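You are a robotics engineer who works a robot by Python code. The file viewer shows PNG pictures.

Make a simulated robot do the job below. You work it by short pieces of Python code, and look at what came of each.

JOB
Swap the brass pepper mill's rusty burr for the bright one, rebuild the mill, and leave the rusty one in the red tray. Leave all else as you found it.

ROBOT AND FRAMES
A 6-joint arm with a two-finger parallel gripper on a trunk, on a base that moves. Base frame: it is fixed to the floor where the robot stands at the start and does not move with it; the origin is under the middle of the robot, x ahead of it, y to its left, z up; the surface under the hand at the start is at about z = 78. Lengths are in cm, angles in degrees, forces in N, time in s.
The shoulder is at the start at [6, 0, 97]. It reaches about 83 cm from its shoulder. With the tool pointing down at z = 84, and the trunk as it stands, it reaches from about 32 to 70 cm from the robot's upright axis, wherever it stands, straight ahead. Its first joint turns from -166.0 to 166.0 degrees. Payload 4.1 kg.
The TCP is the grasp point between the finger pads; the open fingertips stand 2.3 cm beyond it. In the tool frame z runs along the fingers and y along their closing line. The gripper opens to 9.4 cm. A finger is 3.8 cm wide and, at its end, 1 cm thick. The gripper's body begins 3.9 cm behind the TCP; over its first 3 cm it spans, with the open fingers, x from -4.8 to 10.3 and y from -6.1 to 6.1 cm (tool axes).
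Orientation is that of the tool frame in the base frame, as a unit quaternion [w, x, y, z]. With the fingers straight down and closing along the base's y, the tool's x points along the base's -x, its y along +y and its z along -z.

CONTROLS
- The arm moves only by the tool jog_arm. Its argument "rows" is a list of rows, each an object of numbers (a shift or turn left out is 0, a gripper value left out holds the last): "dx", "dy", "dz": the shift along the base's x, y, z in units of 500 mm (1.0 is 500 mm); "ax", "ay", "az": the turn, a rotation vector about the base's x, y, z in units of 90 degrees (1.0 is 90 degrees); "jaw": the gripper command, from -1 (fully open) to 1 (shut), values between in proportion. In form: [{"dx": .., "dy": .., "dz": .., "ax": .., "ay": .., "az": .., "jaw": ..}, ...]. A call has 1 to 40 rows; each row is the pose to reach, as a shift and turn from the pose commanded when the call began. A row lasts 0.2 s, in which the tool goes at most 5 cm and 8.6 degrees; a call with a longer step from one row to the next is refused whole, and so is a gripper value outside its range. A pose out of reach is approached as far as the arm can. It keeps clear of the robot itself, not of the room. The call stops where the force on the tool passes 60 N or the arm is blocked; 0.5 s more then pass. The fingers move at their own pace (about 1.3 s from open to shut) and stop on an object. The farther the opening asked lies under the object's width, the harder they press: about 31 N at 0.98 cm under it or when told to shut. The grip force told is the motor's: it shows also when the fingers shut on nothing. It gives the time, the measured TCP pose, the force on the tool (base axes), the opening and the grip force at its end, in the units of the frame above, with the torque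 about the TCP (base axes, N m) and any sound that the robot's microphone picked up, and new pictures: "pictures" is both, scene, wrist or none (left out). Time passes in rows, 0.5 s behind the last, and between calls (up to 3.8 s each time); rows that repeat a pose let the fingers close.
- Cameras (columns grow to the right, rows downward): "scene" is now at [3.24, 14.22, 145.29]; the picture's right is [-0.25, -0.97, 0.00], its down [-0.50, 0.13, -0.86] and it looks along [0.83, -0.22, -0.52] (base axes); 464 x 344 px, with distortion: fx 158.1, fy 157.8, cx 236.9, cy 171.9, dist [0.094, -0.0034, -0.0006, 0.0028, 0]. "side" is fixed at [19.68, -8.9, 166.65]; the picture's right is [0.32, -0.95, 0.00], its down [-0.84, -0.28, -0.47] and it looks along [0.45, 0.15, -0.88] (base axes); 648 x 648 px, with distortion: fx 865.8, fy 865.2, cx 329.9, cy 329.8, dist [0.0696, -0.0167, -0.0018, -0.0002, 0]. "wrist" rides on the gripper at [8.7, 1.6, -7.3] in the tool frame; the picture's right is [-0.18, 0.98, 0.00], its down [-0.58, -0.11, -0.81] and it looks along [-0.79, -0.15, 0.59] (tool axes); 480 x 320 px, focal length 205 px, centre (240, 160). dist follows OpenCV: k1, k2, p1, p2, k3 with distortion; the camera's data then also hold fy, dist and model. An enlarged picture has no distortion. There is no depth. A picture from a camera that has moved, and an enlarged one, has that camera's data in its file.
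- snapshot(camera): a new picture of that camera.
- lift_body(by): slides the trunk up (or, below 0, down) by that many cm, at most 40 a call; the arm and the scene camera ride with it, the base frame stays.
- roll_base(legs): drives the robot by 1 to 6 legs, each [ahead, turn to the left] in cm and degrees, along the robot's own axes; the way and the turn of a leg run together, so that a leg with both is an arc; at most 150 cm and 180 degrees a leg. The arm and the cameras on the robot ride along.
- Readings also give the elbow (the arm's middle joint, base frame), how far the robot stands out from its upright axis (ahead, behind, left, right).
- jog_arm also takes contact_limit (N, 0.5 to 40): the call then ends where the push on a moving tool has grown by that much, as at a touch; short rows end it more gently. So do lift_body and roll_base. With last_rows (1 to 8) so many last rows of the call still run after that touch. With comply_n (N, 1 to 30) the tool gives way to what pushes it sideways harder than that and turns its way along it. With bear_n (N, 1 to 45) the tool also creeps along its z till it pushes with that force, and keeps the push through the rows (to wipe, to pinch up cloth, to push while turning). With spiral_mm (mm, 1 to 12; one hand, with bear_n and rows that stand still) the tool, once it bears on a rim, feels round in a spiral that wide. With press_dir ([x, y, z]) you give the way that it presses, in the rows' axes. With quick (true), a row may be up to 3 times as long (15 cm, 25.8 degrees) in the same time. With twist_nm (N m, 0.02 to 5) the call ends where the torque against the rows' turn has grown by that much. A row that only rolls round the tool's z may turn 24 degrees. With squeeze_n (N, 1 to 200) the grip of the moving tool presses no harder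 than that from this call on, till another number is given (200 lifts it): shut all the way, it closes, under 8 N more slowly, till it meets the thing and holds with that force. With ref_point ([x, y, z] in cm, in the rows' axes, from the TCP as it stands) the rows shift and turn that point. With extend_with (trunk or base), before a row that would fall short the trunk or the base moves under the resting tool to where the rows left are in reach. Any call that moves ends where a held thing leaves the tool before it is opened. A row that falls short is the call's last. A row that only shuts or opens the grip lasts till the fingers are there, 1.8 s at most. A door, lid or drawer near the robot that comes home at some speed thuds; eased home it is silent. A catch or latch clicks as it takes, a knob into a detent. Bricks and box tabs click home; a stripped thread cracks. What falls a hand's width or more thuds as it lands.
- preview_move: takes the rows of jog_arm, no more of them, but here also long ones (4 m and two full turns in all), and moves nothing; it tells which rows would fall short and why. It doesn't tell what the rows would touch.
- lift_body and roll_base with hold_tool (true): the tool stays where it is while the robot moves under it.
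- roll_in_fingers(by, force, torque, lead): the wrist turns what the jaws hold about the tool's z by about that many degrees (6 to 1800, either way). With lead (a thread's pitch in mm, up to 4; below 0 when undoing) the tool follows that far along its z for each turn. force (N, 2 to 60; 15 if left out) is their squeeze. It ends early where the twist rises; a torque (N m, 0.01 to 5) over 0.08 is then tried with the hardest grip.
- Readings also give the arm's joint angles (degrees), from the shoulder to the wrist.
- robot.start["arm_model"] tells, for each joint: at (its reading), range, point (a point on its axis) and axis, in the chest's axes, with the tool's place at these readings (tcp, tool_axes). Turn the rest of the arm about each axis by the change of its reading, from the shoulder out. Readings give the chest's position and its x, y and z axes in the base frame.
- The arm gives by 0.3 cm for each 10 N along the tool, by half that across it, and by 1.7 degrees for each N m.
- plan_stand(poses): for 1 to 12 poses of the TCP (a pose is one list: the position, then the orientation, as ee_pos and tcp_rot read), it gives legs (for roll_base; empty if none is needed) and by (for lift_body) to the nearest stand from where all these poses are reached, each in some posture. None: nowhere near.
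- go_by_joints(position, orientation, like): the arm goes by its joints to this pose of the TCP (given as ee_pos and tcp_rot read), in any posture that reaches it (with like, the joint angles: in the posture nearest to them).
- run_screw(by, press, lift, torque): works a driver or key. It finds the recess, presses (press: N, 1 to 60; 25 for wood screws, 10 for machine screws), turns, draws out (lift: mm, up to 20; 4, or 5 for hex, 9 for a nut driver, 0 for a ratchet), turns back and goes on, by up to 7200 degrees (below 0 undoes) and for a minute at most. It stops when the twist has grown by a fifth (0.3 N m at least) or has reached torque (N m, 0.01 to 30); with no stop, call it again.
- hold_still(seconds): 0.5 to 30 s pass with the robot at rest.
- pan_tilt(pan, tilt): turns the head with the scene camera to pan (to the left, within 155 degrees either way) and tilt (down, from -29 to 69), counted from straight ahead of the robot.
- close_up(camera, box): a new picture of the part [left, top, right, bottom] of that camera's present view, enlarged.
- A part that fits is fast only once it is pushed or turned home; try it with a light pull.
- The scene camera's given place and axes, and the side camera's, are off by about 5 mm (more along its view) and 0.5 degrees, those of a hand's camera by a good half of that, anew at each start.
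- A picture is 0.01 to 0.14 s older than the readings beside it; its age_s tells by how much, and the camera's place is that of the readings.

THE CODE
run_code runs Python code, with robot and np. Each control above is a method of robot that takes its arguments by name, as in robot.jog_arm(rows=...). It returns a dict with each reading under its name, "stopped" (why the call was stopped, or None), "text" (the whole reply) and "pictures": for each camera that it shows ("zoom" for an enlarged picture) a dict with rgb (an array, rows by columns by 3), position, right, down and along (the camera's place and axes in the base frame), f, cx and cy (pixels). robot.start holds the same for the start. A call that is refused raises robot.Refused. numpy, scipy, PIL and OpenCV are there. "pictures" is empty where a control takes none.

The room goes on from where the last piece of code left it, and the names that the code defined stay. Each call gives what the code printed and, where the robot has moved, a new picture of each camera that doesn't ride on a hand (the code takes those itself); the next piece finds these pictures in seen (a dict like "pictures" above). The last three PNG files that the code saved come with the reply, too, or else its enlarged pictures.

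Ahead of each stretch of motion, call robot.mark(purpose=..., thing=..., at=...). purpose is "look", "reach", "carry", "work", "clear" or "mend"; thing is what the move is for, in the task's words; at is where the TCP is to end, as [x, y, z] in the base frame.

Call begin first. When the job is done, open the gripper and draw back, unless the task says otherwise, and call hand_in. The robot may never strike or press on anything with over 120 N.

Request:
begin()

```text
The code runs in /workdir/runs/start0.
time_s: 0.0
ee_pos: [42.07, -24.46, 102.75]
tcp_rot: [0.0, 0.0, 1.0, 0.0]
wrist_force: [0.1, -0.2, 0.3]
ft_torque: [0.04, 0.03, 0.04]
grip_width: 9.42
grip_force: 0.1
joint angles: [34.2, 12.5, 0.0, 94.3, 0.0, 73.2, -34.2]
elbow: [14.74, -5.77, 126.86]
trunk travel left (down, up): [-40.0, 19.0]
robot x, y, heading: [-0.1, 0.27, 0.1]
stands out: [47.2, 25.5, 27.3, 30.6]
chest position: [-0.01, -0.04, 97.02]
chest axes: [[1.0, 0.0, 0.0], [0.0, 1.0, 0.0], [0.0, 0.0, 1.0]]
head pan, tilt: [-14.6, 31.1]
at 0 s; pictures: scene, side
```

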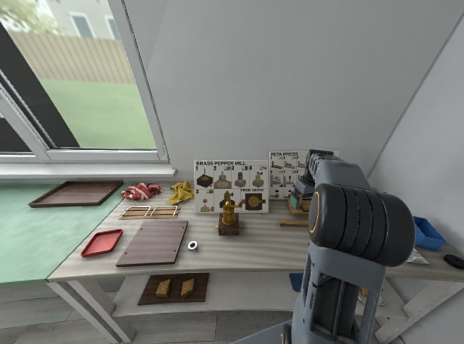

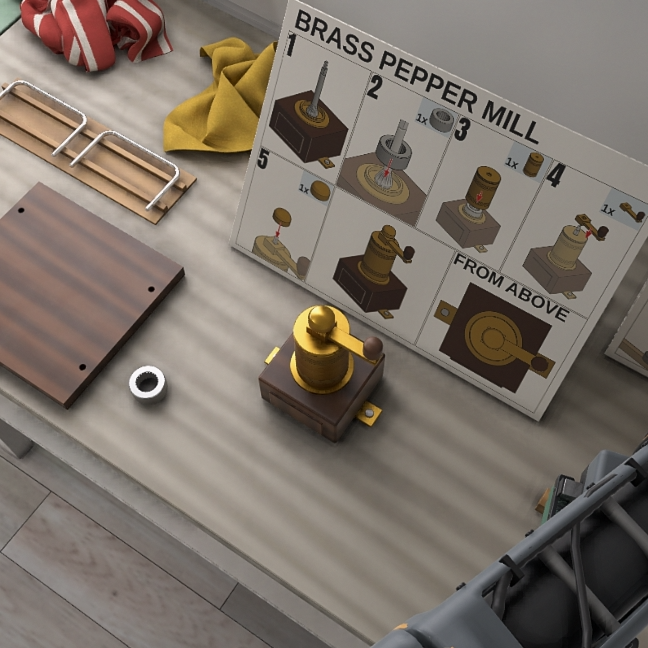

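```python
from PIL import Image
import cv2
print(robot.start.keys())
print(robot.start['arm_model'])
def cu(cam, box, name=None):
    r = robot.close_up(camera=cam, box=box)
    p = r['pictures']['zoom']
    if name: Image.fromarray(p['rgb']).save(name)
    return p
z1=cu('side',[230,0,450,220],'a.png')
z2=cu('side',[430,100,648,320],'b.png')
z3=cu('side',[230,140,450,360],'c.png')
print({k:v for k,v in z1.items() if k!='rgb'}, z1['rgb'].shape)
```

```text
dict_keys(['stopped', 'text', 'time_s', 'ee_pos', 'tcp_rot', 'wrist_force', 'ft_torque', 'grip_width', 'grip_force', 'joint angles', 'elbow', 'trunk travel left (down, up)', 'robot x, y, heading', 'stands out', 'chest position', 'chest axes', 'head pan, tilt', 'pictures', 'arm_model'])
{'at': [34.23, 12.51, 0.0, 94.31, 0.0, 73.17, -34.22], 'range': [[-164.0, 164.0], [-84.0, 118.0], [0.0, 0.0], [2.0, 147.0], [-164.0, 164.0], [-115.0, 115.0], [-172.0, 172.0]], 'point': [[6.0, 0.0, -16.08], [6.0, 0.0, 0.01], [7.68, -1.14, 9.15], [14.52, -5.79, 29.7], [23.92, -12.19, 30.04], [42.04, -24.52, 23.41], [42.04, -24.52, 16.41]], 'axis': [[0.0, 0.0, -1.0], [0.5625, 0.8268, 0.0], [0.0, 0.0, 0.0], [0.5625, 0.8268, 0.0], [0.7914, -0.5384, -0.2895], [0.5624, 0.8268, -0.0001], [-0.0001, 0.0, -1.0]], 'slides': [False, False, False, False, False, False, False], 'tcp': [42.04, -24.52, 5.71], 'tool_axes': [[-1.0, 0.0, 0.0001], [0.0, 1.0, 0.0], [-0.0001, 0.0, -1.0]]}
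{'position': array([ 19.68,  -8.9 , 166.65]), 'right': array([ 0.3171, -0.9484,  0.    ]), 'down': array([-0.8363, -0.2797, -0.4715]), 'along': array([ 0.4472,  0.1495, -0.8819]), 'f': 2557.7, 'cx': 294.1, 'cy': 967.6, 'age_s': 0.136} (648, 648, 3)
at 0 s; pictures: a.png, b.png, c.png
```

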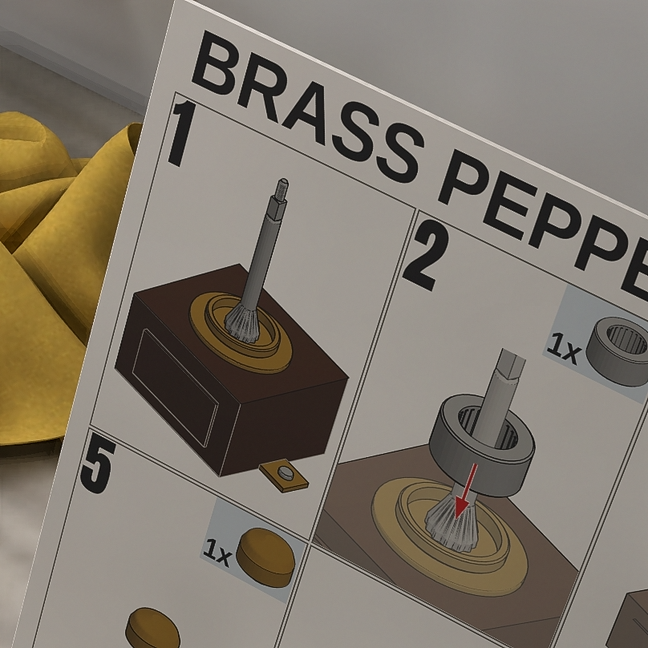

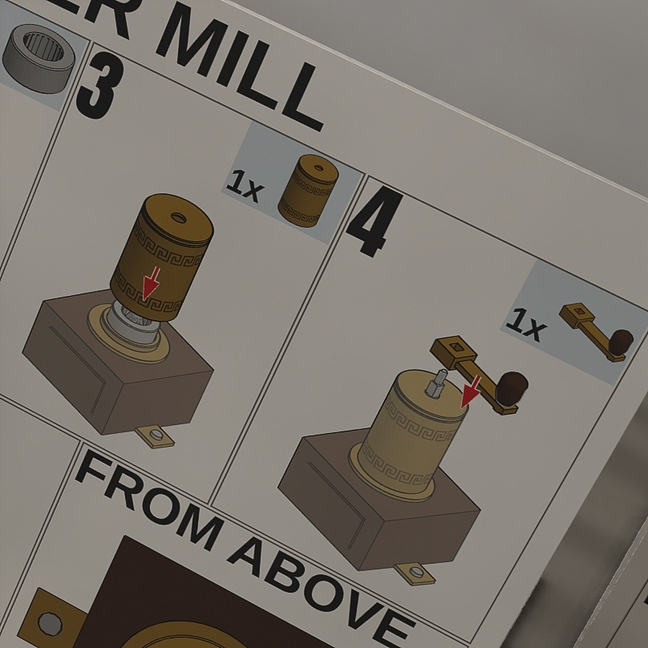

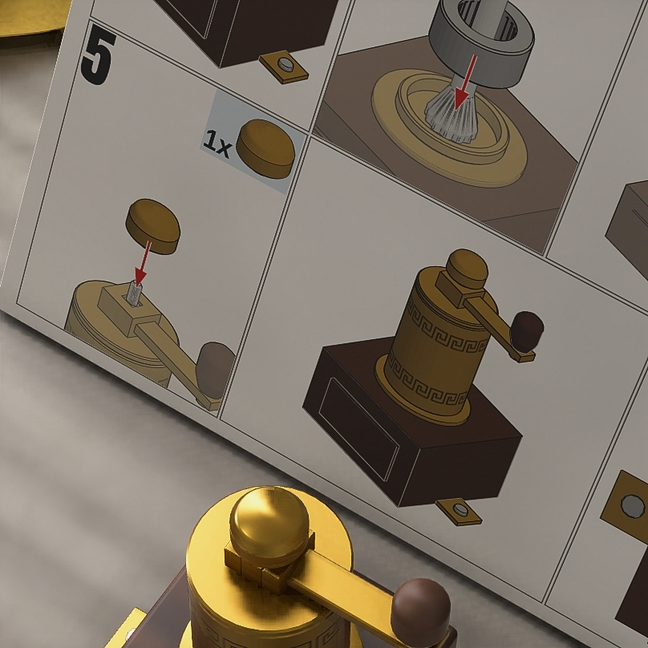

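```python
zm=cu('side',[255,295,405,445],'a.png')
zb=cu('side',[105,340,195,430],'b.png')
z3=cu('side',[410,230,590,410],'c.png')
for z in (zm,zb): print({k:v for k,v in z.items() if k!='rgb'})
```

```text
{'position': array([ 19.68,  -8.9 , 166.65]), 'right': array([ 0.3171, -0.9484,  0.    ]), 'down': array([-0.8363, -0.2797, -0.4715]), 'along': array([ 0.4472,  0.1495, -0.8819]), 'f': 3740.4, 'cx': 323.6, 'cy': 150.3, 'age_s': 0.136}
{'position': array([ 19.68,  -8.9 , 166.65]), 'right': array([ 0.3171, -0.9484,  0.    ]), 'down': array([-0.8363, -0.2797, -0.4715]), 'along': array([ 0.4472,  0.1495, -0.8819]), 'f': 6241.9, 'cx': 1615.8, 'cy': -73.8, 'age_s': 0.136}
at 0 s; pictures: a.png, b.png, c.png
```

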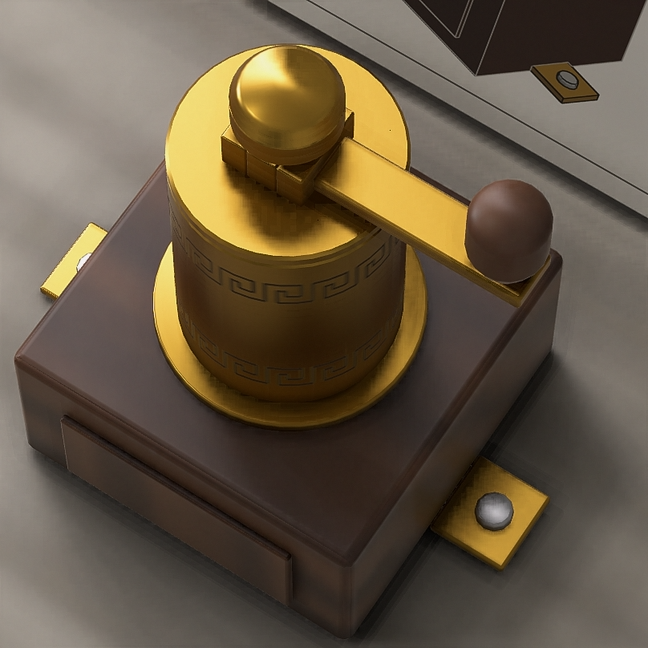

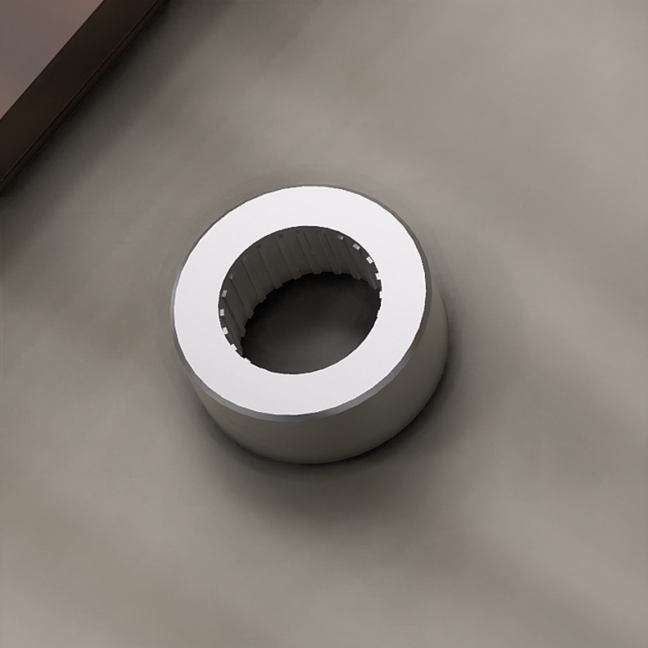

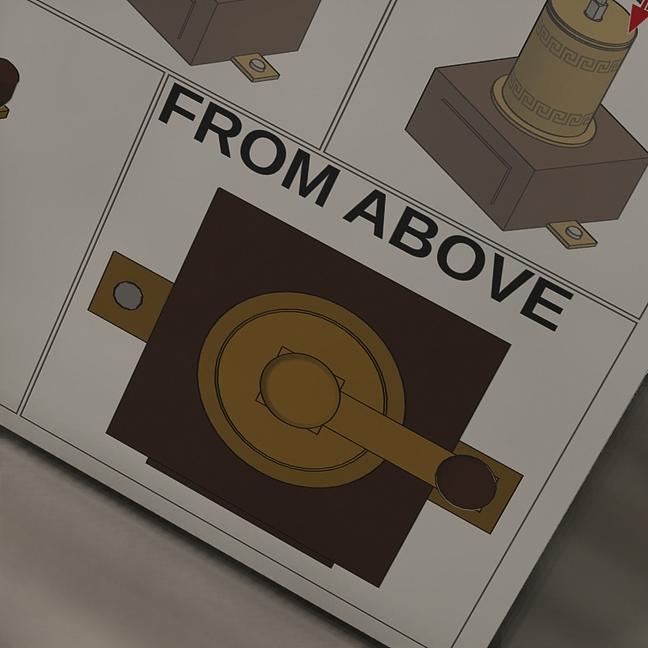

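```python
sm=cu('scene',[195,180,265,250],'a.png')
sb=cu('scene',[70,195,210,285],'b.png')
sc=cu('scene',[150,130,350,280],'c.png')
for z in (sm,sb): print({k:v for k,v in z.items() if k!='rgb'}, z['rgb'].shape)
w=robot.snapshot(camera='wrist')['pictures']['wrist']
print({k:v for k,v in w.items() if k!='rgb'})
```

```text
{'position': array([  3.24,  14.22, 145.29]), 'right': array([-0.2526, -0.9676,  0.    ]), 'down': array([-0.4995,  0.1304, -0.8565]), 'along': array([ 0.8287, -0.2163, -0.5162]), 'f': 802.7, 'cx': 266.7, 'cy': -41.3, 'age_s': 0.133} (348, 464, 3)
{'position': array([  3.24,  14.22, 145.29]), 'right': array([-0.2526, -0.9676,  0.    ]), 'down': array([-0.4995,  0.1304, -0.8565]), 'along': array([ 0.8287, -0.2163, -0.5162]), 'f': 570.5, 'cx': 557.6, 'cy': -60.6, 'age_s': 0.133} (348, 464, 3)
{'position': array([ 33.35, -22.93, 110.15]), 'right': array([ 1.838e-01,  9.830e-01, -7.000e-04]), 'down': array([ 0.581 , -0.1082,  0.8067]), 'along': array([ 0.7929, -0.1487, -0.5909]), 'f': 205.1, 'cx': 240.0, 'cy': 160.0, 'age_s': 0.118}
at 0 s; pictures: a.png, b.png, c.png
```

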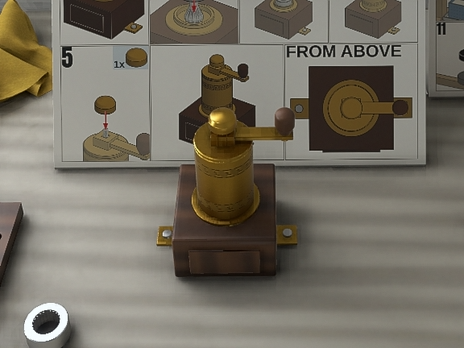

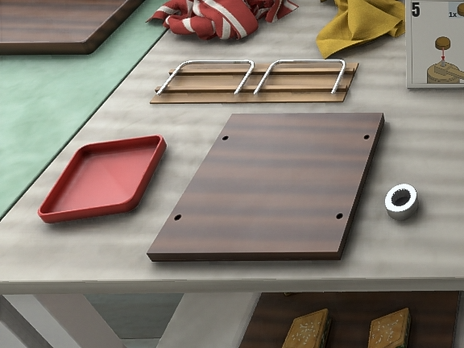

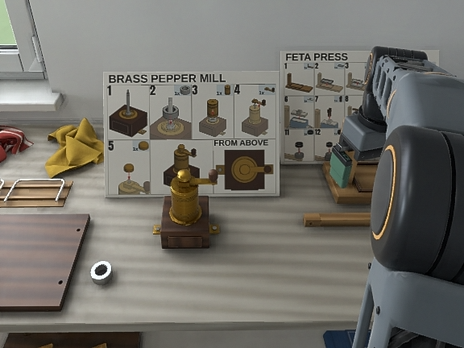

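```python
from scipy.spatial.transform import Rotation as Rot
from scipy.optimize import least_squares
def ray(p,u,v):
    d=p['along']+p['right']*(u-p['cx'])/p['f']+p['down']*(v-p['cy'])/p['f']
    return np.array(p['position'],float), d/np.linalg.norm(d)
def onz(p,u,v,z):
    o,d=ray(p,u,v); return o+d*(z-o[2])/d[2]
def tri(*obs):
    A=np.zeros((3,3));b=np.zeros(3);R=[]
    for p,u,v in obs:
        o,d=ray(p,u,v);M=np.eye(3)-np.outer(d,d);A+=M;b+=M@o;R.append((o,M))
    x=np.linalg.solve(A,b)
    return x,[round(float(np.linalg.norm(M@(x-o))),2) for o,M in R]
def proj(p,X):
    X=np.asarray(X,float)-p['position']
    z=X@p['along']
    return np.stack([p['cx']+p['f']*(X@p['right'])/z,p['cy']+p['f']*(X@p['down'])/z],-1)
np.set_printoptions(precision=2,suppress=True)
print('screw R',tri((zm,494,510),(sm,287,233)))
print('knob',tri((zm,288,97),(sm,222,119)))
print('crank knob',tri((zm,510,222),(sm,284,118)))
print('box FL top',tri((zm,17,358),(sm,173,238)))
print('box FR top',tri((zm,348,563),(sm,276,238)))
print('box BR top',tri((zm,561,254),(sm,274,165)))
print('box FR bot',tri((zm,347,638),(sm,275,275)))
print('burr top',tri((zb,300,300),(sm,46,321)))
for u,v in [(80,146),(163,137),(135,203),(40,214)]: print('tray',onz(sb,u,v,79.5))
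for u,v in [(233,114),(384,114),(341,252),(148,253)]: print('board',onz(sb,u,v,79.5))
for u,v in [(0,283),(464,277)]: print('edge',onz(sb,u,v,78))
for u,v in [(55,167),(426,167)]: print('card',onz(sm,u,v,78))
Image.fromarray(w['rgb']).resize((960,640)).save('a.png')
```

```text
screw R (array([55.02, -1.47, 80.9 ]), [0.11, 0.11])
knob (array([56.68,  4.33, 95.78]), [0.09, 0.09])
crank knob (array([55.31, -1.09, 95.83]), [0.13, 0.13])
box FL top (array([53.  ,  9.95, 86.02]), [0.07, 0.07])
box FR top (array([50.57,  0.89, 86.06]), [0.12, 0.12])
box BR top (array([60.12, -1.44, 85.23]), [0.05, 0.05])
box FR bot (array([50.72,  0.93, 80.75]), [0.1, 0.1])
burr top (array([50.24, 21.86, 82.3 ]), [0.08, 0.08])
tray [71.65 65.25 79.5 ]
tray [70.45 54.54 79.5 ]
tray [59.87 54.67 79.5 ]
tray [61.16 65.55 79.5 ]
board [72.51 45.85 79.5 ]
board [66.86 24.2  79.5 ]
board [46.69 29.07 79.5 ]
board [52.26 50.89 79.5 ]
edge [53.75 66.9  78.  ]
edge [41.03 15.51 78.  ]
card [73.01 20.85 78.  ]
card [ 62.37 -19.9   78.  ]
at 0 s; pictures: a.png
```

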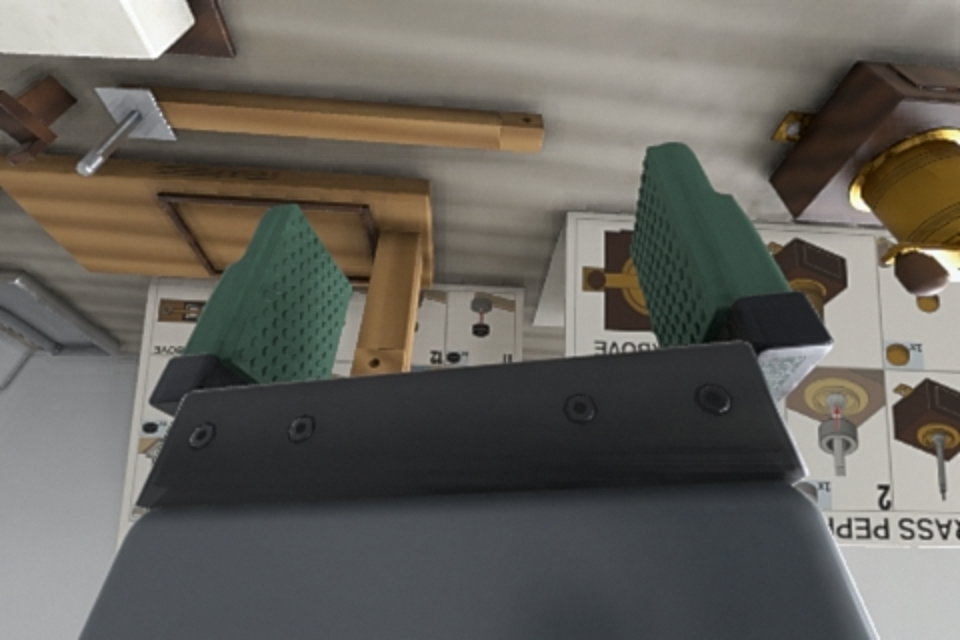

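```python
w0=cu('wrist',[360,10,480,160],'a.png')
w1=cu('wrist',[240,80,480,290],'b.png')
s1=cu('scene',[185,150,280,220],'c.png')
for z in (w0,w1,s1): print({k:v for k,v in z.items() if k!='rgb'}, z['rgb'].shape)
```

```text
{'position': array([ 33.35, -22.93, 110.15]), 'right': array([ 0.18,  0.98, -0.  ]), 'down': array([ 0.58, -0.11,  0.81]), 'along': array([ 0.79, -0.15, -0.59]), 'f': 437.6, 'cx': -32.0, 'cy': 320.0, 'age_s': 0.118} (320, 480, 3)
{'position': array([ 33.35, -22.93, 110.15]), 'right': array([ 0.18,  0.98, -0.  ]), 'down': array([ 0.58, -0.11,  0.81]), 'along': array([ 0.79, -0.15, -0.59]), 'f': 312.6, 'cx': 114.3, 'cy': 121.9, 'age_s': 0.118} (320, 480, 3)
{'position': array([  3.24,  14.22, 145.29]), 'right': array([-0.25, -0.97,  0.  ]), 'down': array([-0.5 ,  0.13, -0.86]), 'along': array([ 0.83, -0.22, -0.52]), 'f': 778.7, 'cx': 253.5, 'cy': 110.1, 'age_s': 0.133} (348, 464, 3)
at 0 s; pictures: a.png, b.png, c.png
```

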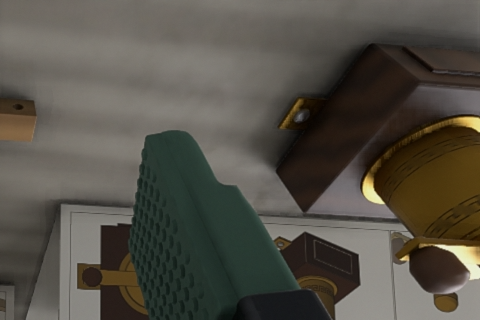

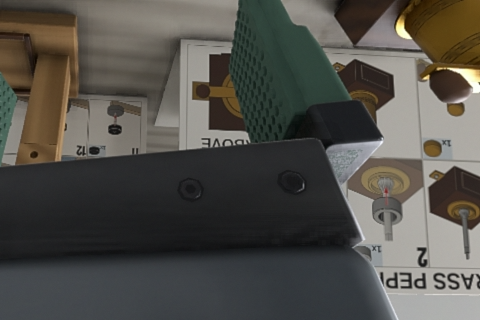

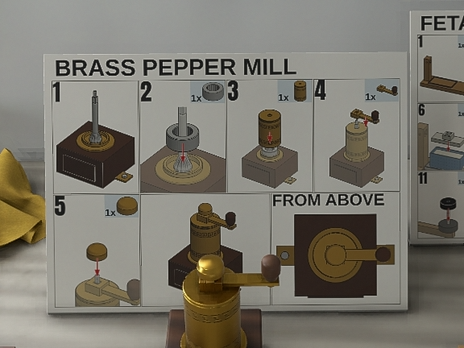

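```python
pts={'screwR':[(zm,494,510),(sm,287,233),(w0,302,115)],
'crankknob':[(zm,510,222),(sm,284,118),(w0,438,272)],
'FRtop':[(zm,348,563),(sm,276,238),(w0,417,81)],
'BRtop':[(zm,561,254),(sm,274,165),(w0,304,213)],
'FRbot':[(zm,347,638),(sm,275,275),(w0,372,43)],
'BRbot':[(zm,553,350),(w0,277,169)]}
for k,o in pts.items():
    print(k,tri(*o), tri(o[0],o[-1]), tri(o[-2],o[-1]))
```

```text
screwR (array([55.51, -1.62, 79.2 ]), [0.23, 0.76, 0.88]) (array([55.89, -1.14, 77.67]), [0.37, 0.37]) (array([55.36, -1.75, 79.3 ]), [0.81, 0.81])
crankknob (array([55.87, -1.12, 94.49]), [0.07, 0.69, 0.7]) (array([55.98, -0.84, 93.78]), [0.27, 0.27]) (array([55.83, -1.17, 94.5 ]), [0.7, 0.7])
FRtop (array([51.08,  0.78, 84.26]), [0.26, 0.81, 0.91]) (array([51.28,  1.28, 82.94]), [0.39, 0.39]) (array([50.96,  0.61, 84.34]), [0.85, 0.85])
BRtop (array([60.66, -1.5 , 83.88]), [0.16, 0.59, 0.66]) (array([61.01, -1.13, 82.88]), [0.26, 0.26]) (array([60.53, -1.6 , 83.96]), [0.62, 0.62])
FRbot (array([51.03,  0.82, 79.24]), [0.26, 0.73, 0.9]) (array([51.24,  1.28, 77.88]), [0.44, 0.44]) (array([50.87,  0.67, 79.34]), [0.8, 0.8])
BRbot (array([60.76, -1.23, 77.61]), [0.36, 0.36]) (array([60.76, -1.23, 77.61]), [0.36, 0.36]) (array([60.76, -1.23, 77.61]), [0.36, 0.36])
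at 0 s; pictures: none, as the robot has not moved
```

```python
_=cu('side',[270,50,378,158],'a.png')
_=cu('side',[235,175,343,283],'b.png')
_=cu('side',[530,190,638,298],'c.png')
```

```text
at 0 s; pictures: a.png, b.png, c.png
```

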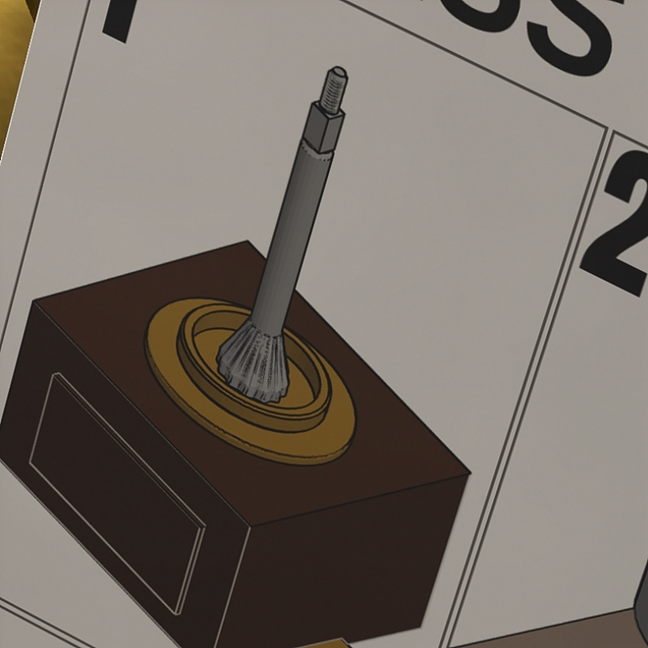

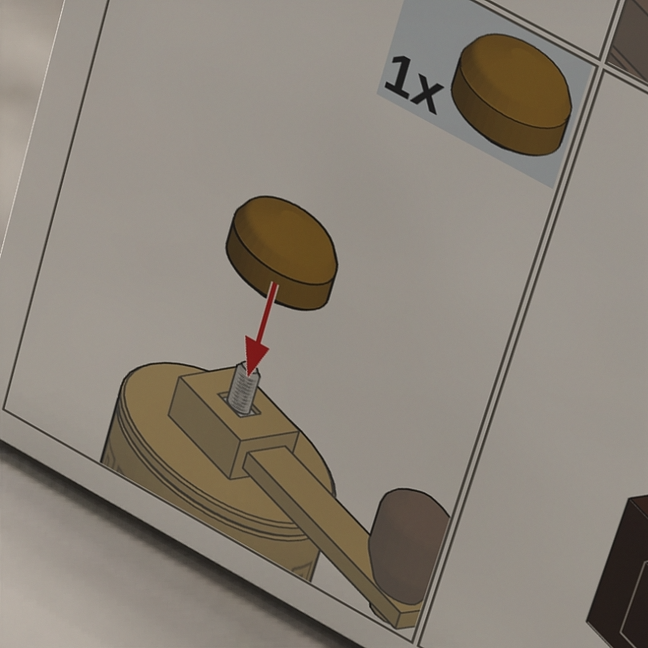

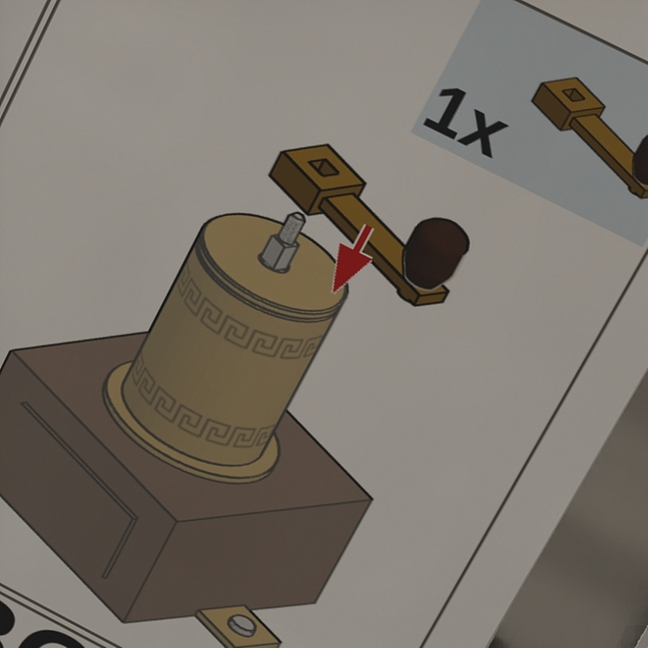

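```python
_=cu('side',[340,100,448,208],'a.png')
_=cu('side',[430,150,538,258],'b.png')
zk=cu('side',[283,290,391,398],'c.png')
```

```text
at 0 s; pictures: a.png, b.png, c.png
```

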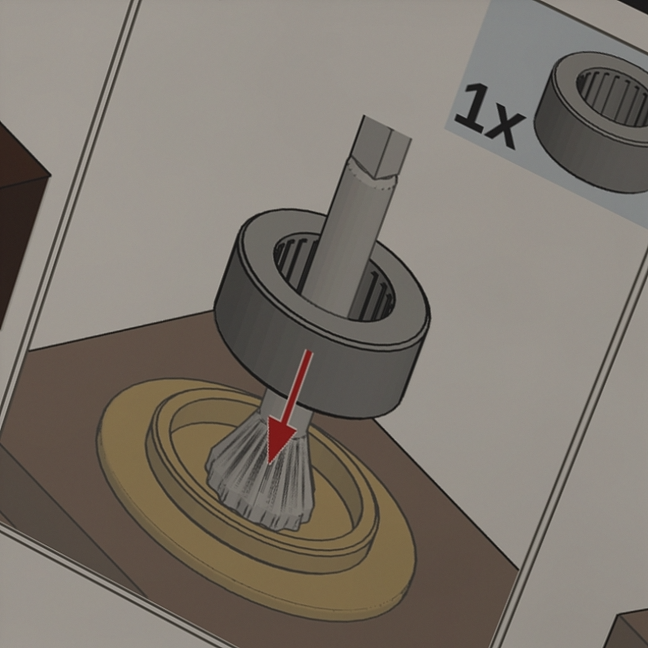

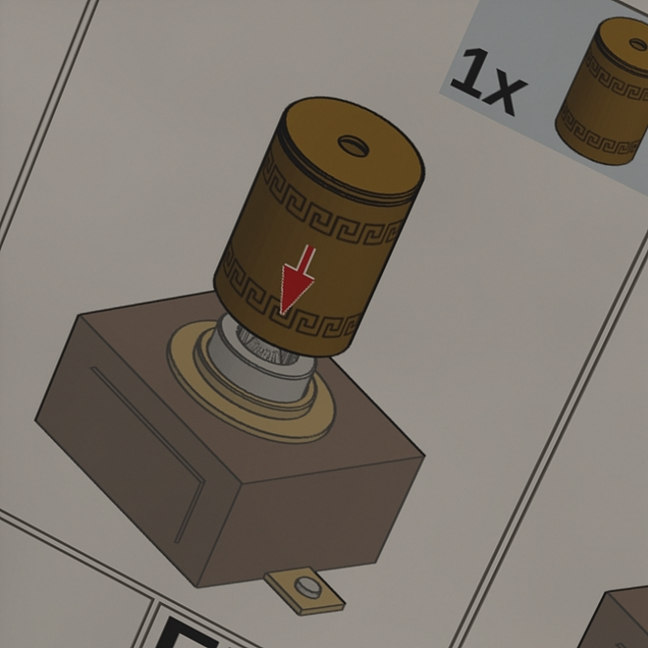

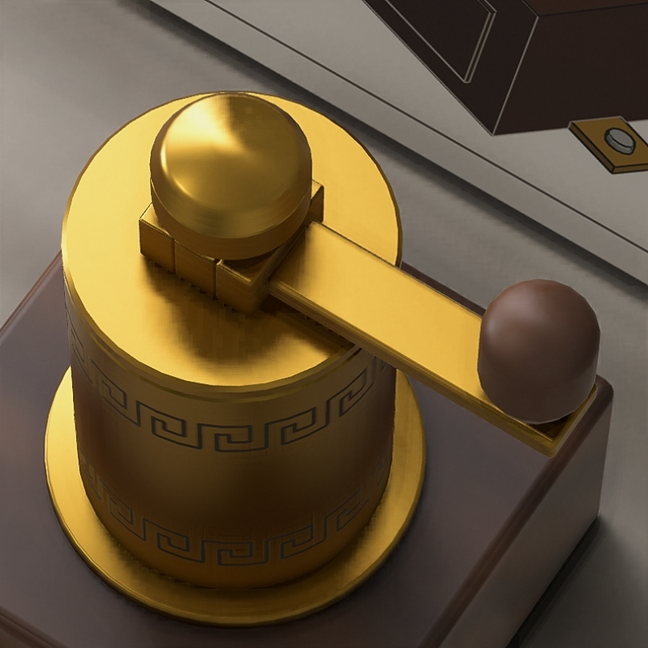

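```python
g1=cu('scene',[275,150,352,225],'a.png')
g2=cu('side',[510,430,648,568],'b.png')
st=cu('scene',[70,215,140,270],'c.png')
for z in (g1,g2,st): print({k:v for k,v in z.items() if k!='rgb'}, z['rgb'].shape)
```

```text
{'position': array([  3.24,  14.22, 145.29]), 'right': array([-0.25, -0.97,  0.  ]), 'down': array([-0.5 ,  0.13, -0.86]), 'along': array([ 0.83, -0.22, -0.52]), 'f': 742.1, 'cx': -113.0, 'cy': 102.0, 'age_s': 0.133} (348, 464, 3)
{'position': array([ 19.68,  -8.9 , 166.65]), 'right': array([ 0.32, -0.95,  0.  ]), 'down': array([-0.84, -0.28, -0.47]), 'along': array([ 0.45,  0.15, -0.88]), 'f': 4085.0, 'cx': -841.8, 'cy': -470.1, 'age_s': 0.136} (648, 648, 3)
{'position': array([  3.24,  14.22, 145.29]), 'right': array([-0.25, -0.97,  0.  ]), 'down': array([-0.5 ,  0.13, -0.86]), 'along': array([ 0.83, -0.22, -0.52]), 'f': 1037.2, 'cx': 1038.7, 'cy': -261.5, 'age_s': 0.133} (348, 464, 3)
at 0 s; pictures: a.png, b.png, c.png
```

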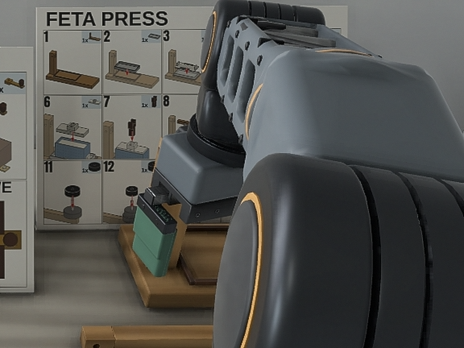

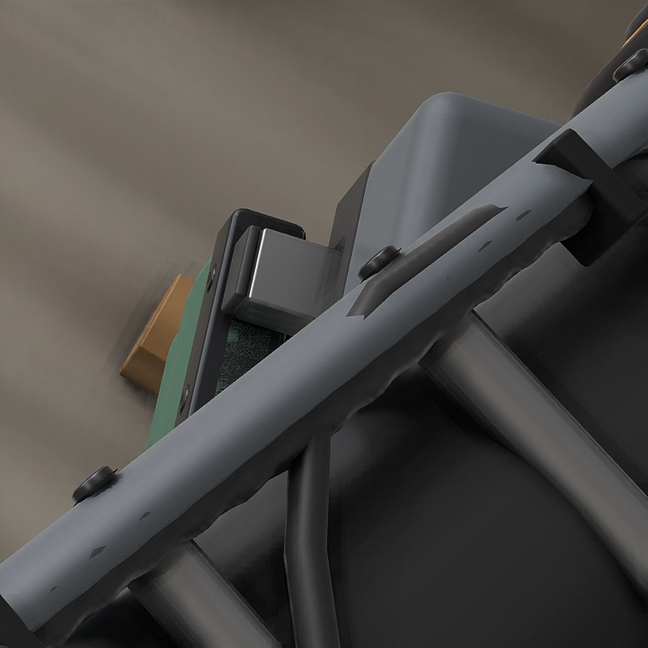

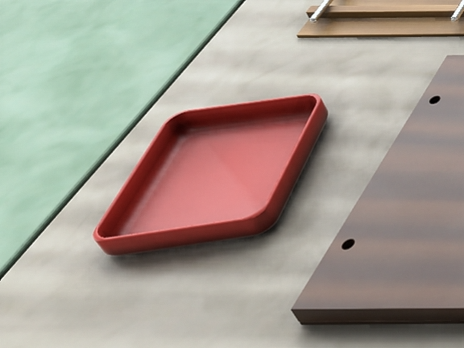

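```python
u1=cu('scene',[20,230,300,344],'a.png')
u2=cu('side',[0,380,268,648],'b.png')
AM=robot.start['arm_model']
J=[0,1,3,4,5,6]
AX=np.array([AM['axis'][i] for i in J],float); AX/=np.linalg.norm(AX,axis=1)[:,None]
PT=np.array([AM['point'][i] for i in J],float); Q0=np.array([AM['at'][i] for i in J]); RG=np.array([AM['range'][i] for i in J])
T0=np.array(AM['tcp'],float); R0=np.array(AM['tool_axes'],float).T
def fk(q):
    R=np.eye(3);t=np.zeros(3);P=[]
    for i in range(6):
        P.append(R@PT[i]+t)
        Ri=Rot.from_rotvec(AX[i]*np.radians(q[i]-Q0[i])).as_matrix()
        t=t+R@(PT[i]-Ri@PT[i]);R=R@Ri
    return R@T0+t,R@R0,P
def ik(p,R,base,q0):
    x,y,h,z=base
    Rb=Rot.from_euler('z',h,degrees=True).as_matrix()
    pl=Rb.T@(np.array(p)-[x,y,z]);Rl=Rb.T@R
    def f(q):
        a,b,_=fk(q);return np.r_[a-pl,20*Rot.from_matrix(b@Rl.T).as_rotvec()]
    s=least_squares(f,q0);return s.x,np.linalg.norm(s.fun)
def ori(phi,tilt=0):
    # phi: heading of tool x (camera side); tilt: fingers lean toward phi, camera on top
    c,s=np.cos(np.radians(phi)),np.sin(np.radians(phi))
    h=np.array([c,s,0]);t=np.radians(tilt)
    x=h*np.cos(t)+np.array([0,0,1])*np.sin(t); z=h*np.sin(t)-np.array([0,0,1])*np.cos(t)
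    return np.stack([x,np.cross(z,x),z],1)
def quat(R):
    q=Rot.from_matrix(R).as_quat();return [float(q[3]),float(q[0]),float(q[1]),float(q[2])]
def q2R(q): return Rot.from_quat([q[1],q[2],q[3],q[0]]).as_matrix()
poses={'nut':([57,4.5,94],ori(-104)),'up':([57,4.5,103],ori(-104)),'park':([44,-3,80.5],ori(-104)),
'burr':([57,4.5,87],ori(-80,50)),'burrup':([57,4.5,98],ori(-80,50)),'tray':([66,60,82],ori(-25,50)),'bright':([51.5,22.5,81.5],ori(-55,50))}
for base in [(4,26,-14,97),(4,26,-14,85)]:
    q=np.array([10,20,90,0,70,-100.])
    for k,(p,R) in poses.items():
        q,e=ik(p,R,base,q);print(base,k,q.round(0),round(e,2))
print(robot.plan_stand(poses=[list(map(float,p))+quat(R) for p,R in poses.values()])['text'])
```

```text
(4, 26, -14, 97) nut [  9.  31.  83.   0.  66. -99.] 0.0
(4, 26, -14, 97) up [  9.  27.  73.   0.  80. -99.] 0.0
(4, 26, -14, 97) park [  25.   32.  108.   -0.   40. -115.] 0.0
(4, 26, -14, 97) burr [ -6.  33. 105. -71.  50. -55.] 0.0
(4, 26, -14, 97) burrup [ -6.  22. 101. -61.  56. -73.] 0.0
(4, 26, -14, 97) tray [-57.  63.  58. -61.  55. -76.] 0.0
(4, 26, -14, 97) bright [-29.  29. 127. -89.  46. -31.] 0.0
(4, 26, -14, 85) nut [  9.  27.  68.   0.  85. -99.] 0.0
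(4, 26, -14, 85) up [  9.  31.  47.   0. 102. -99.] 0.0
(4, 26, -14, 85) park [  25.   19.  104.    0.   57. -115.] 0.0
(4, 26, -14, 85) burr [ -6.  21. 100. -60.  57. -75.] 0.0
(4, 26, -14, 85) burrup [ -6.  15.  89. -52.  67. -91.] 0.0
(4, 26, -14, 85) tray [-57.  53.  56. -54.  61. -89.] 0.0
(4, 26, -14, 85) bright [-29.  11. 126. -71.  50. -58.] 0.0
legs: [[0.0, 56.3], [27.04, 0.0], [0.0, -56.3]]
by: 0.0
at 0 s; pictures: scene, side, a.png, b.png
```

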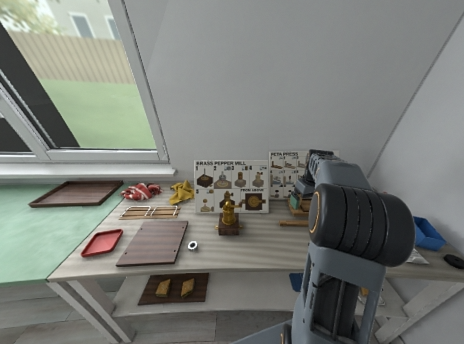

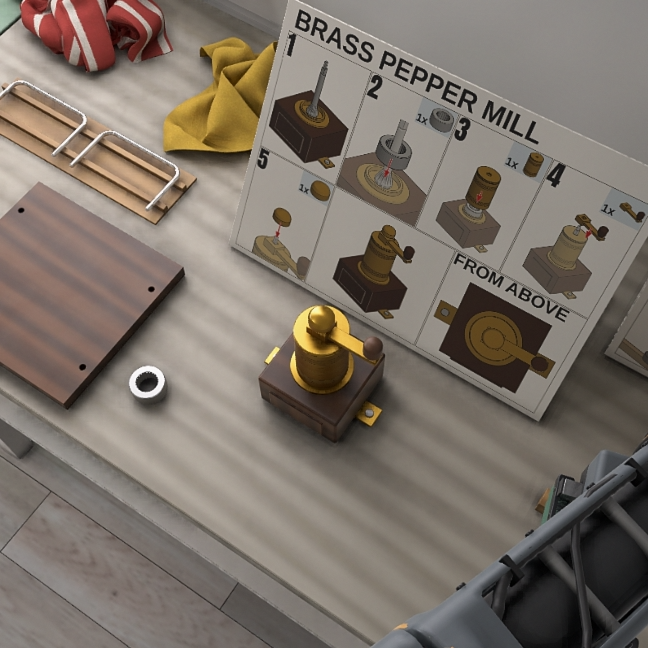

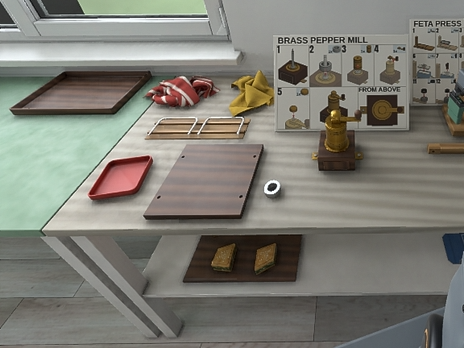

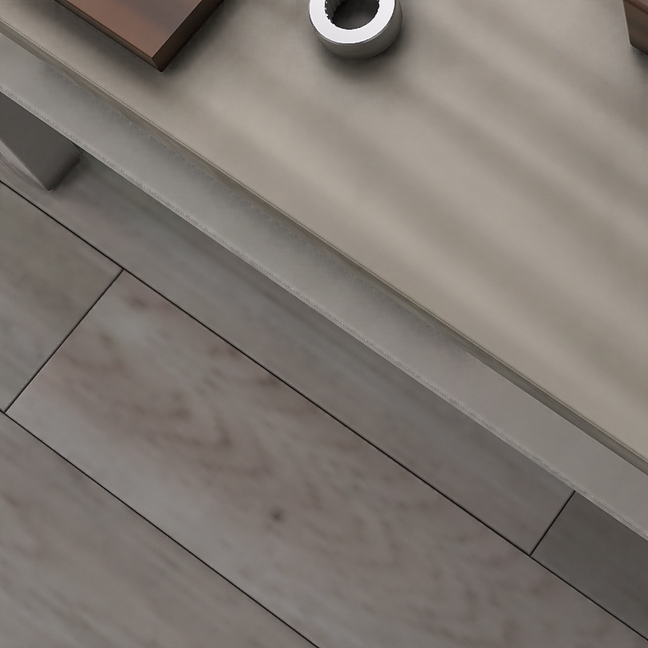

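```python
def plane(p,a,b):
    o,d1=ray(p,*a);_,d2=ray(p,*b);n=np.cross(d1,d2);return o,n/np.linalg.norm(n)
def hit(p,uv,pl):
    o,d=ray(p,*uv);return o+d*((pl[0]-o)@pl[1])/(d@pl[1])
NV=np.array([np.cos(np.radians(-14.6)),np.sin(np.radians(-14.6)),0]);EV=np.array([-NV[1],NV[0],0])
def ne(x): return np.array([x@NV,x@EV,x[2]])
pl=plane(u1,(143,294),(445,293))
for uv in [(0,90),(648,535)]: print('shelf',ne(hit(u2,uv,pl)))
print('leg foot',ne(onz(u2,50,190,0)),ne(onz(u1,177,338,0)))
for uv in [(0,22),(648,468)]: print('edge side',ne(onz(u2,*uv,78)))
for uv in [(42,231),(450,229)]: print('edge scene',ne(onz(u1,*uv,78)))
for uv in [(172,112),(322,93),(268,218),(90,240)]: print('tray',onz(st,*uv,79.7))
for uv in [(17,358),(348,563),(561,254)]: print('box',onz(zm,*uv,83),ne(onz(zm,*uv,83)))
print('burr',onz(zb,300,300,79.8),ne(onz(zb,300,300,79.8)))
```

```text
shelf [36.9  67.93 40.08]
shelf [36.76 16.7  40.78]
leg foot [37.49 80.9   0.  ] [37.68 79.45 -0.  ]
edge side [34.71 48.82 78.  ]
edge side [34.4  12.23 78.  ]
edge scene [35.05 84.17 78.  ]
edge scene [35.44 -7.69 78.  ]
tray [71.64 65.06 79.7 ]
tray [70.74 54.51 79.7 ]
tray [59.72 54.7  79.7 ]
tray [60.93 65.81 79.7 ]
box [54.2 10.6 83. ] [49.78 23.92 83.  ]
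box [51.66  1.17 83.  ] [49.69 14.16 83.  ]
box [61.19 -1.28 83.  ] [59.54 14.19 83.  ]
burr [51.2  22.85 79.8 ] [43.78 35.01 79.8 ]
at 0 s; pictures: none, as the robot has not moved
```

```python
robot.mark(purpose='reach',thing="brass pepper mill",at=[39,-9,102.7])
r=robot.roll_base(legs=[[-3,75.4],[29,0],[0,-90]])
print(r['text'])
last=r
```

```text
time_s: 9.0
ee_pos: [39.6, -8.14, 102.68]
tcp_rot: [-0.001, 0.129, 0.992, -0.001]
wrist_force: [-0.2, -0.6, -0.3]
ft_torque: [-0.04, 0.01, -0.02]
grip_width: 9.42
grip_force: 0.1
joint angles: [34.2, 12.4, 0.0, 94.4, 0.0, 73.1, -34.2]
elbow: [17.65, 16.79, 126.55]
trunk travel left (down, up): [-40.0, 19.0]
robot x, y, heading: [5.02, 26.41, -14.9]
stands out: [47.2, 26.1, 27.3, 30.6]
chest position: [4.96, 26.29, 97.07]
chest axes: [[0.9671, -0.2546, 0.0], [0.2546, 0.9671, -0.0001], [0.0, 0.0001, 1.0]]
head pan, tilt: [-14.6, 31.1]
at 9 s; pictures: scene, side
```

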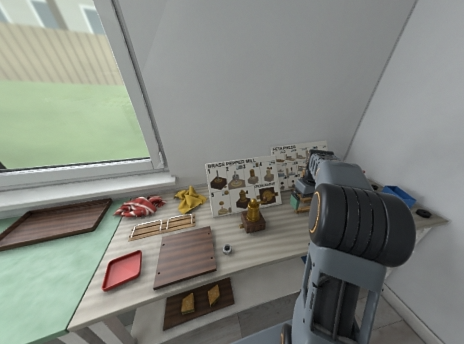

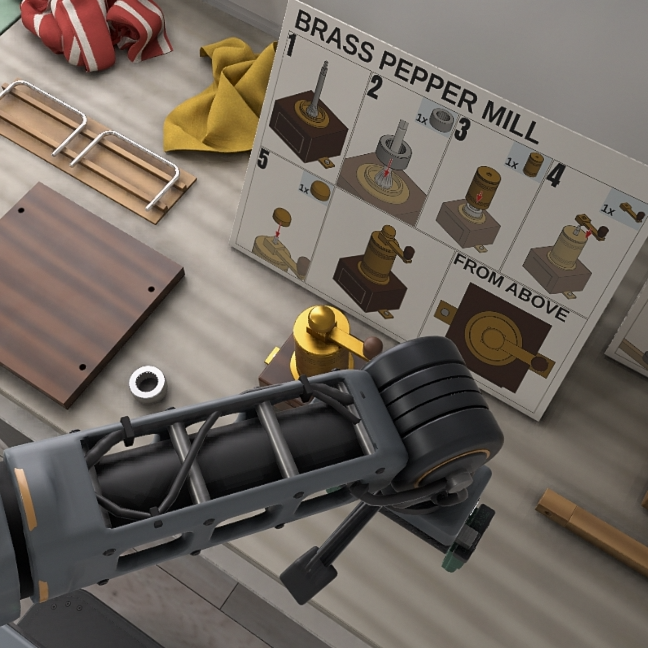

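```python
def snap(cam):
    r=robot.snapshot(camera=cam);p=r['pictures'][cam];return p
def tag(p):
    p['ee']=np.array(last['ee_pos'],float);p['R']=q2R(last['tcp_rot']);return p
def save(p,name,s=2):
    im=Image.fromarray(p['rgb']);im.resize((im.width*s,im.height*s),Image.LANCZOS).save(name)
wA=tag(snap('wrist'));save(wA,'a.png')
sA=cu('scene',[215,190,292,248],'b.png')
gA=cu('side',[330,440,520,630],'c.png')
print(wA['position'],repr(wA['right']),wA['ee'])
print(list(wA['right']),list(wA['down']),list(wA['along']))
```

```text
[ 31.49  -4.26 110.1 ] array([0.43, 0.9 , 0.  ]) [ 39.6   -8.14 102.68]
[np.float64(0.4283), np.float64(0.9037), np.float64(0.0015)] [np.float64(0.5338), np.float64(-0.2544), np.float64(0.8064)] [np.float64(0.7291), np.float64(-0.3445), np.float64(-0.5914)]
at 9 s; pictures: a.png, b.png, c.png
```

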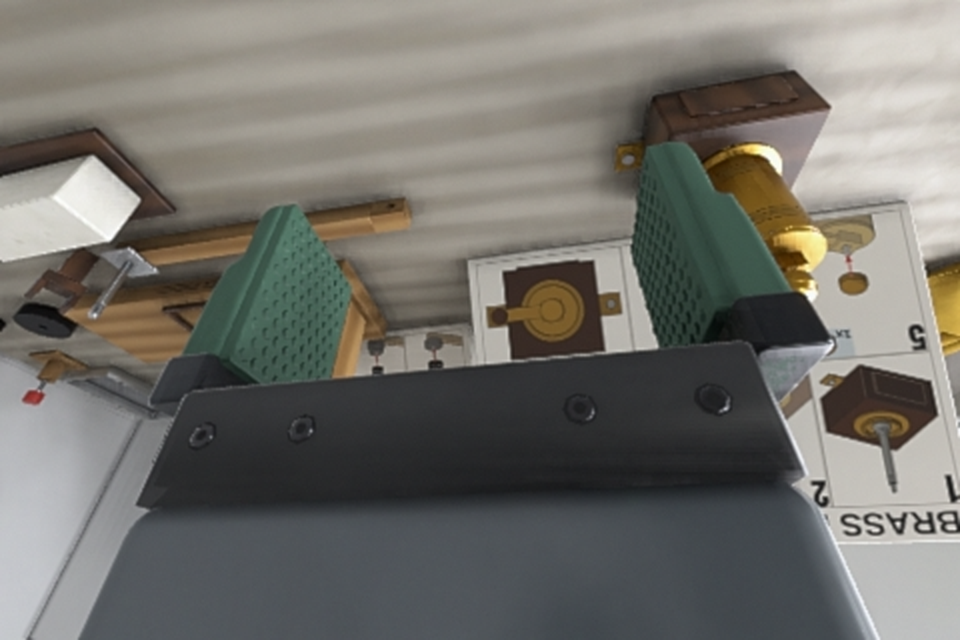

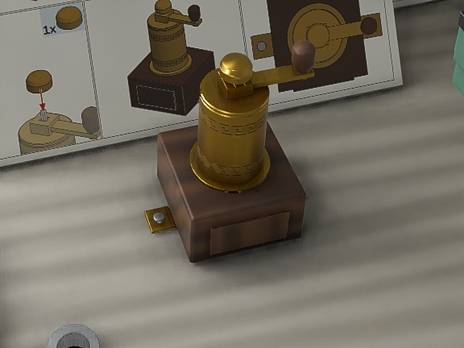

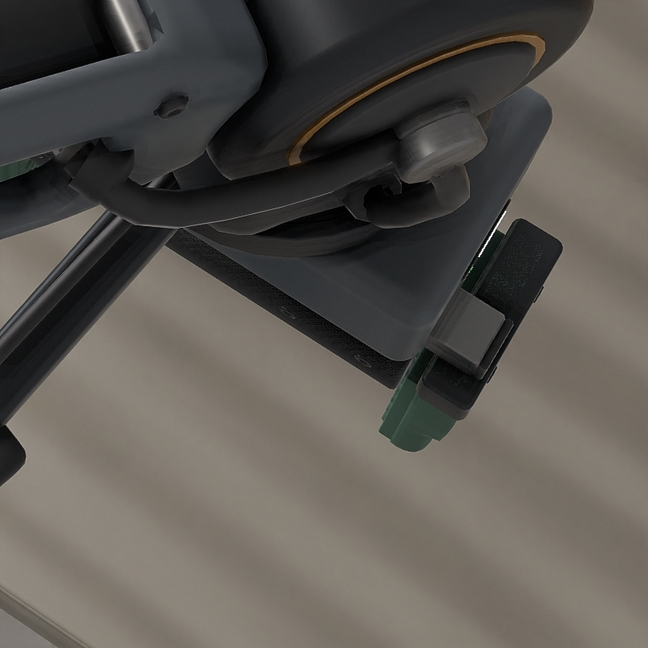

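```python
wA1=tag(cu('wrist',[300,25,450,125],'a.png'));save(wA1,'a.png')
from scipy.spatial.transform import Slerp
from scipy.interpolate import CubicSpline, PchipInterpolator
class S: pass
S.p=np.array(last['ee_pos'],float);S.R=q2R(last['tcp_rot']);S.w=9.4
def jaw(w): return float(np.clip(1-w/4.7,-1,1))
def mkrow(p,R,w=None):
    d=(np.array(p)-S.p)/50;a=np.degrees(Rot.from_matrix(R@S.R.T).as_rotvec())/90
    r=dict(dx=float(d[0]),dy=float(d[1]),dz=float(d[2]),ax=float(a[0]),ay=float(a[1]),az=float(a[2]))
    if w is not None: r['jaw']=jaw(w)
    return r
def path(way,v=3.5,om=7.0,ease=True,nmin=2):
    # way: list of (p,R,w); smooth monotone spline through the points
    P=[S.p]+[np.array(x[0],float) for x in way];Rs=[S.R]+[x[1] for x in way];W=[S.w]+[x[2] for x in way]
    seg=[max(np.linalg.norm(P[i+1]-P[i])/v,np.degrees(Rot.from_matrix(Rs[i+1]@Rs[i].T).magnitude())/om,1e-3) for i in range(len(way))]
    s=np.r_[0,np.cumsum(seg)]
    fp=PchipInterpolator(s,np.array(P));sl=Slerp(s,Rot.from_matrix(Rs))
    n=max(nmin,int(np.ceil(s[-1]))+(2 if ease else 0))
    while True:
        inc=np.ones(n)
        if ease and n>=4: inc[[0,-1]]=0.35;inc[[1,-2]]=0.75
        t=np.minimum(np.cumsum(inc)/inc.sum()*s[-1],s[-1])
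        pts=[(fp(x),sl(x).as_matrix(),float(np.interp(x,s,W))) for x in t]
        pp=[S.p]+[x[0] for x in pts];rr=[S.R]+[x[1] for x in pts]
        if all(np.linalg.norm(pp[i+1]-pp[i])<4.9 and np.degrees(Rot.from_matrix(rr[i+1]@rr[i].T).magnitude())<8.4 for i in range(n)): return pts
        n+=1
def brief(r):
    R=q2R(r['tcp_rot']);e=np.degrees(Rot.from_matrix(R@S.R.T).as_rotvec())
    print('t',r['time_s'],'ee',r['ee_pos'],'err',(np.array(r['ee_pos'])-S.p).round(2),'rot err',e.round(1),'F',r['wrist_force'],'T',r['ft_torque'],'w',r['grip_width'],'gf',r['grip_force'],'stop',r['stopped'],'q',r['joint angles'])
    known=('time_s','ee_pos','tcp_rot','wrist_force','ft_torque','grip_width','grip_force','joint angles','elbow','trunk travel','robot x','stands out','chest','head pan')
    for l in r['text'].split('\n'):
        if not l.startswith(known): print('   ',l)
def run(pts,usejaw=True,**kw):
    global last
    rows=[mkrow(p,R,w if usejaw else None) for p,R,w in pts]
    r=robot.jog_arm(rows=rows,**kw);last=r
    if usejaw: S.w=pts[-1][2]
    if r['stopped'] or 'bear_n' in kw or 'comply_n' in kw:
        S.p=np.array(r['ee_pos'],float);S.R=q2R(r['tcp_rot'])
    else:
        S.p=np.array(pts[-1][0],float);S.R=pts[-1][1]
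    brief(r);return r
def go(way,v=3.5,om=7.0,usejaw=True,**kw): return run(path(way,v,om),usejaw,**kw)
def prev(way,v=3.5,om=7.0):
    print(robot.preview_move(rows=[mkrow(p,R) for p,R,w in path(way,v,om)])['text'])
RV=ori(-104.6)
prev([([57.6,4.7,99.5],RV,4.6)])
robot.mark(purpose='reach',thing="pepper mill's knob nut",at=[57.6,4.7,99.5])
go([([50,-0.5,102],ori(-142),7.0),([57.6,4.7,99.5],RV,4.6)])
wB=tag(snap('wrist'));save(wB,'b.png')
```

```text
every row is in reach
t 13.3 ee [57.57, 4.81, 99.64] err [-0.03  0.11  0.14] rot err [0.1 0.1 0.2] F [-0.3, -0.5, 0.3] T [-0.01, -0.01, 0.0] w 4.6 gf 0.1 stop None q [8.5, 27.0, 0.0, 79.3, 0.0, 73.6, -98.7]
    joints allow a turn about the tool's z of: [270.0, -70.0]
at 13 s; pictures: scene, side, a.png, b.png
```

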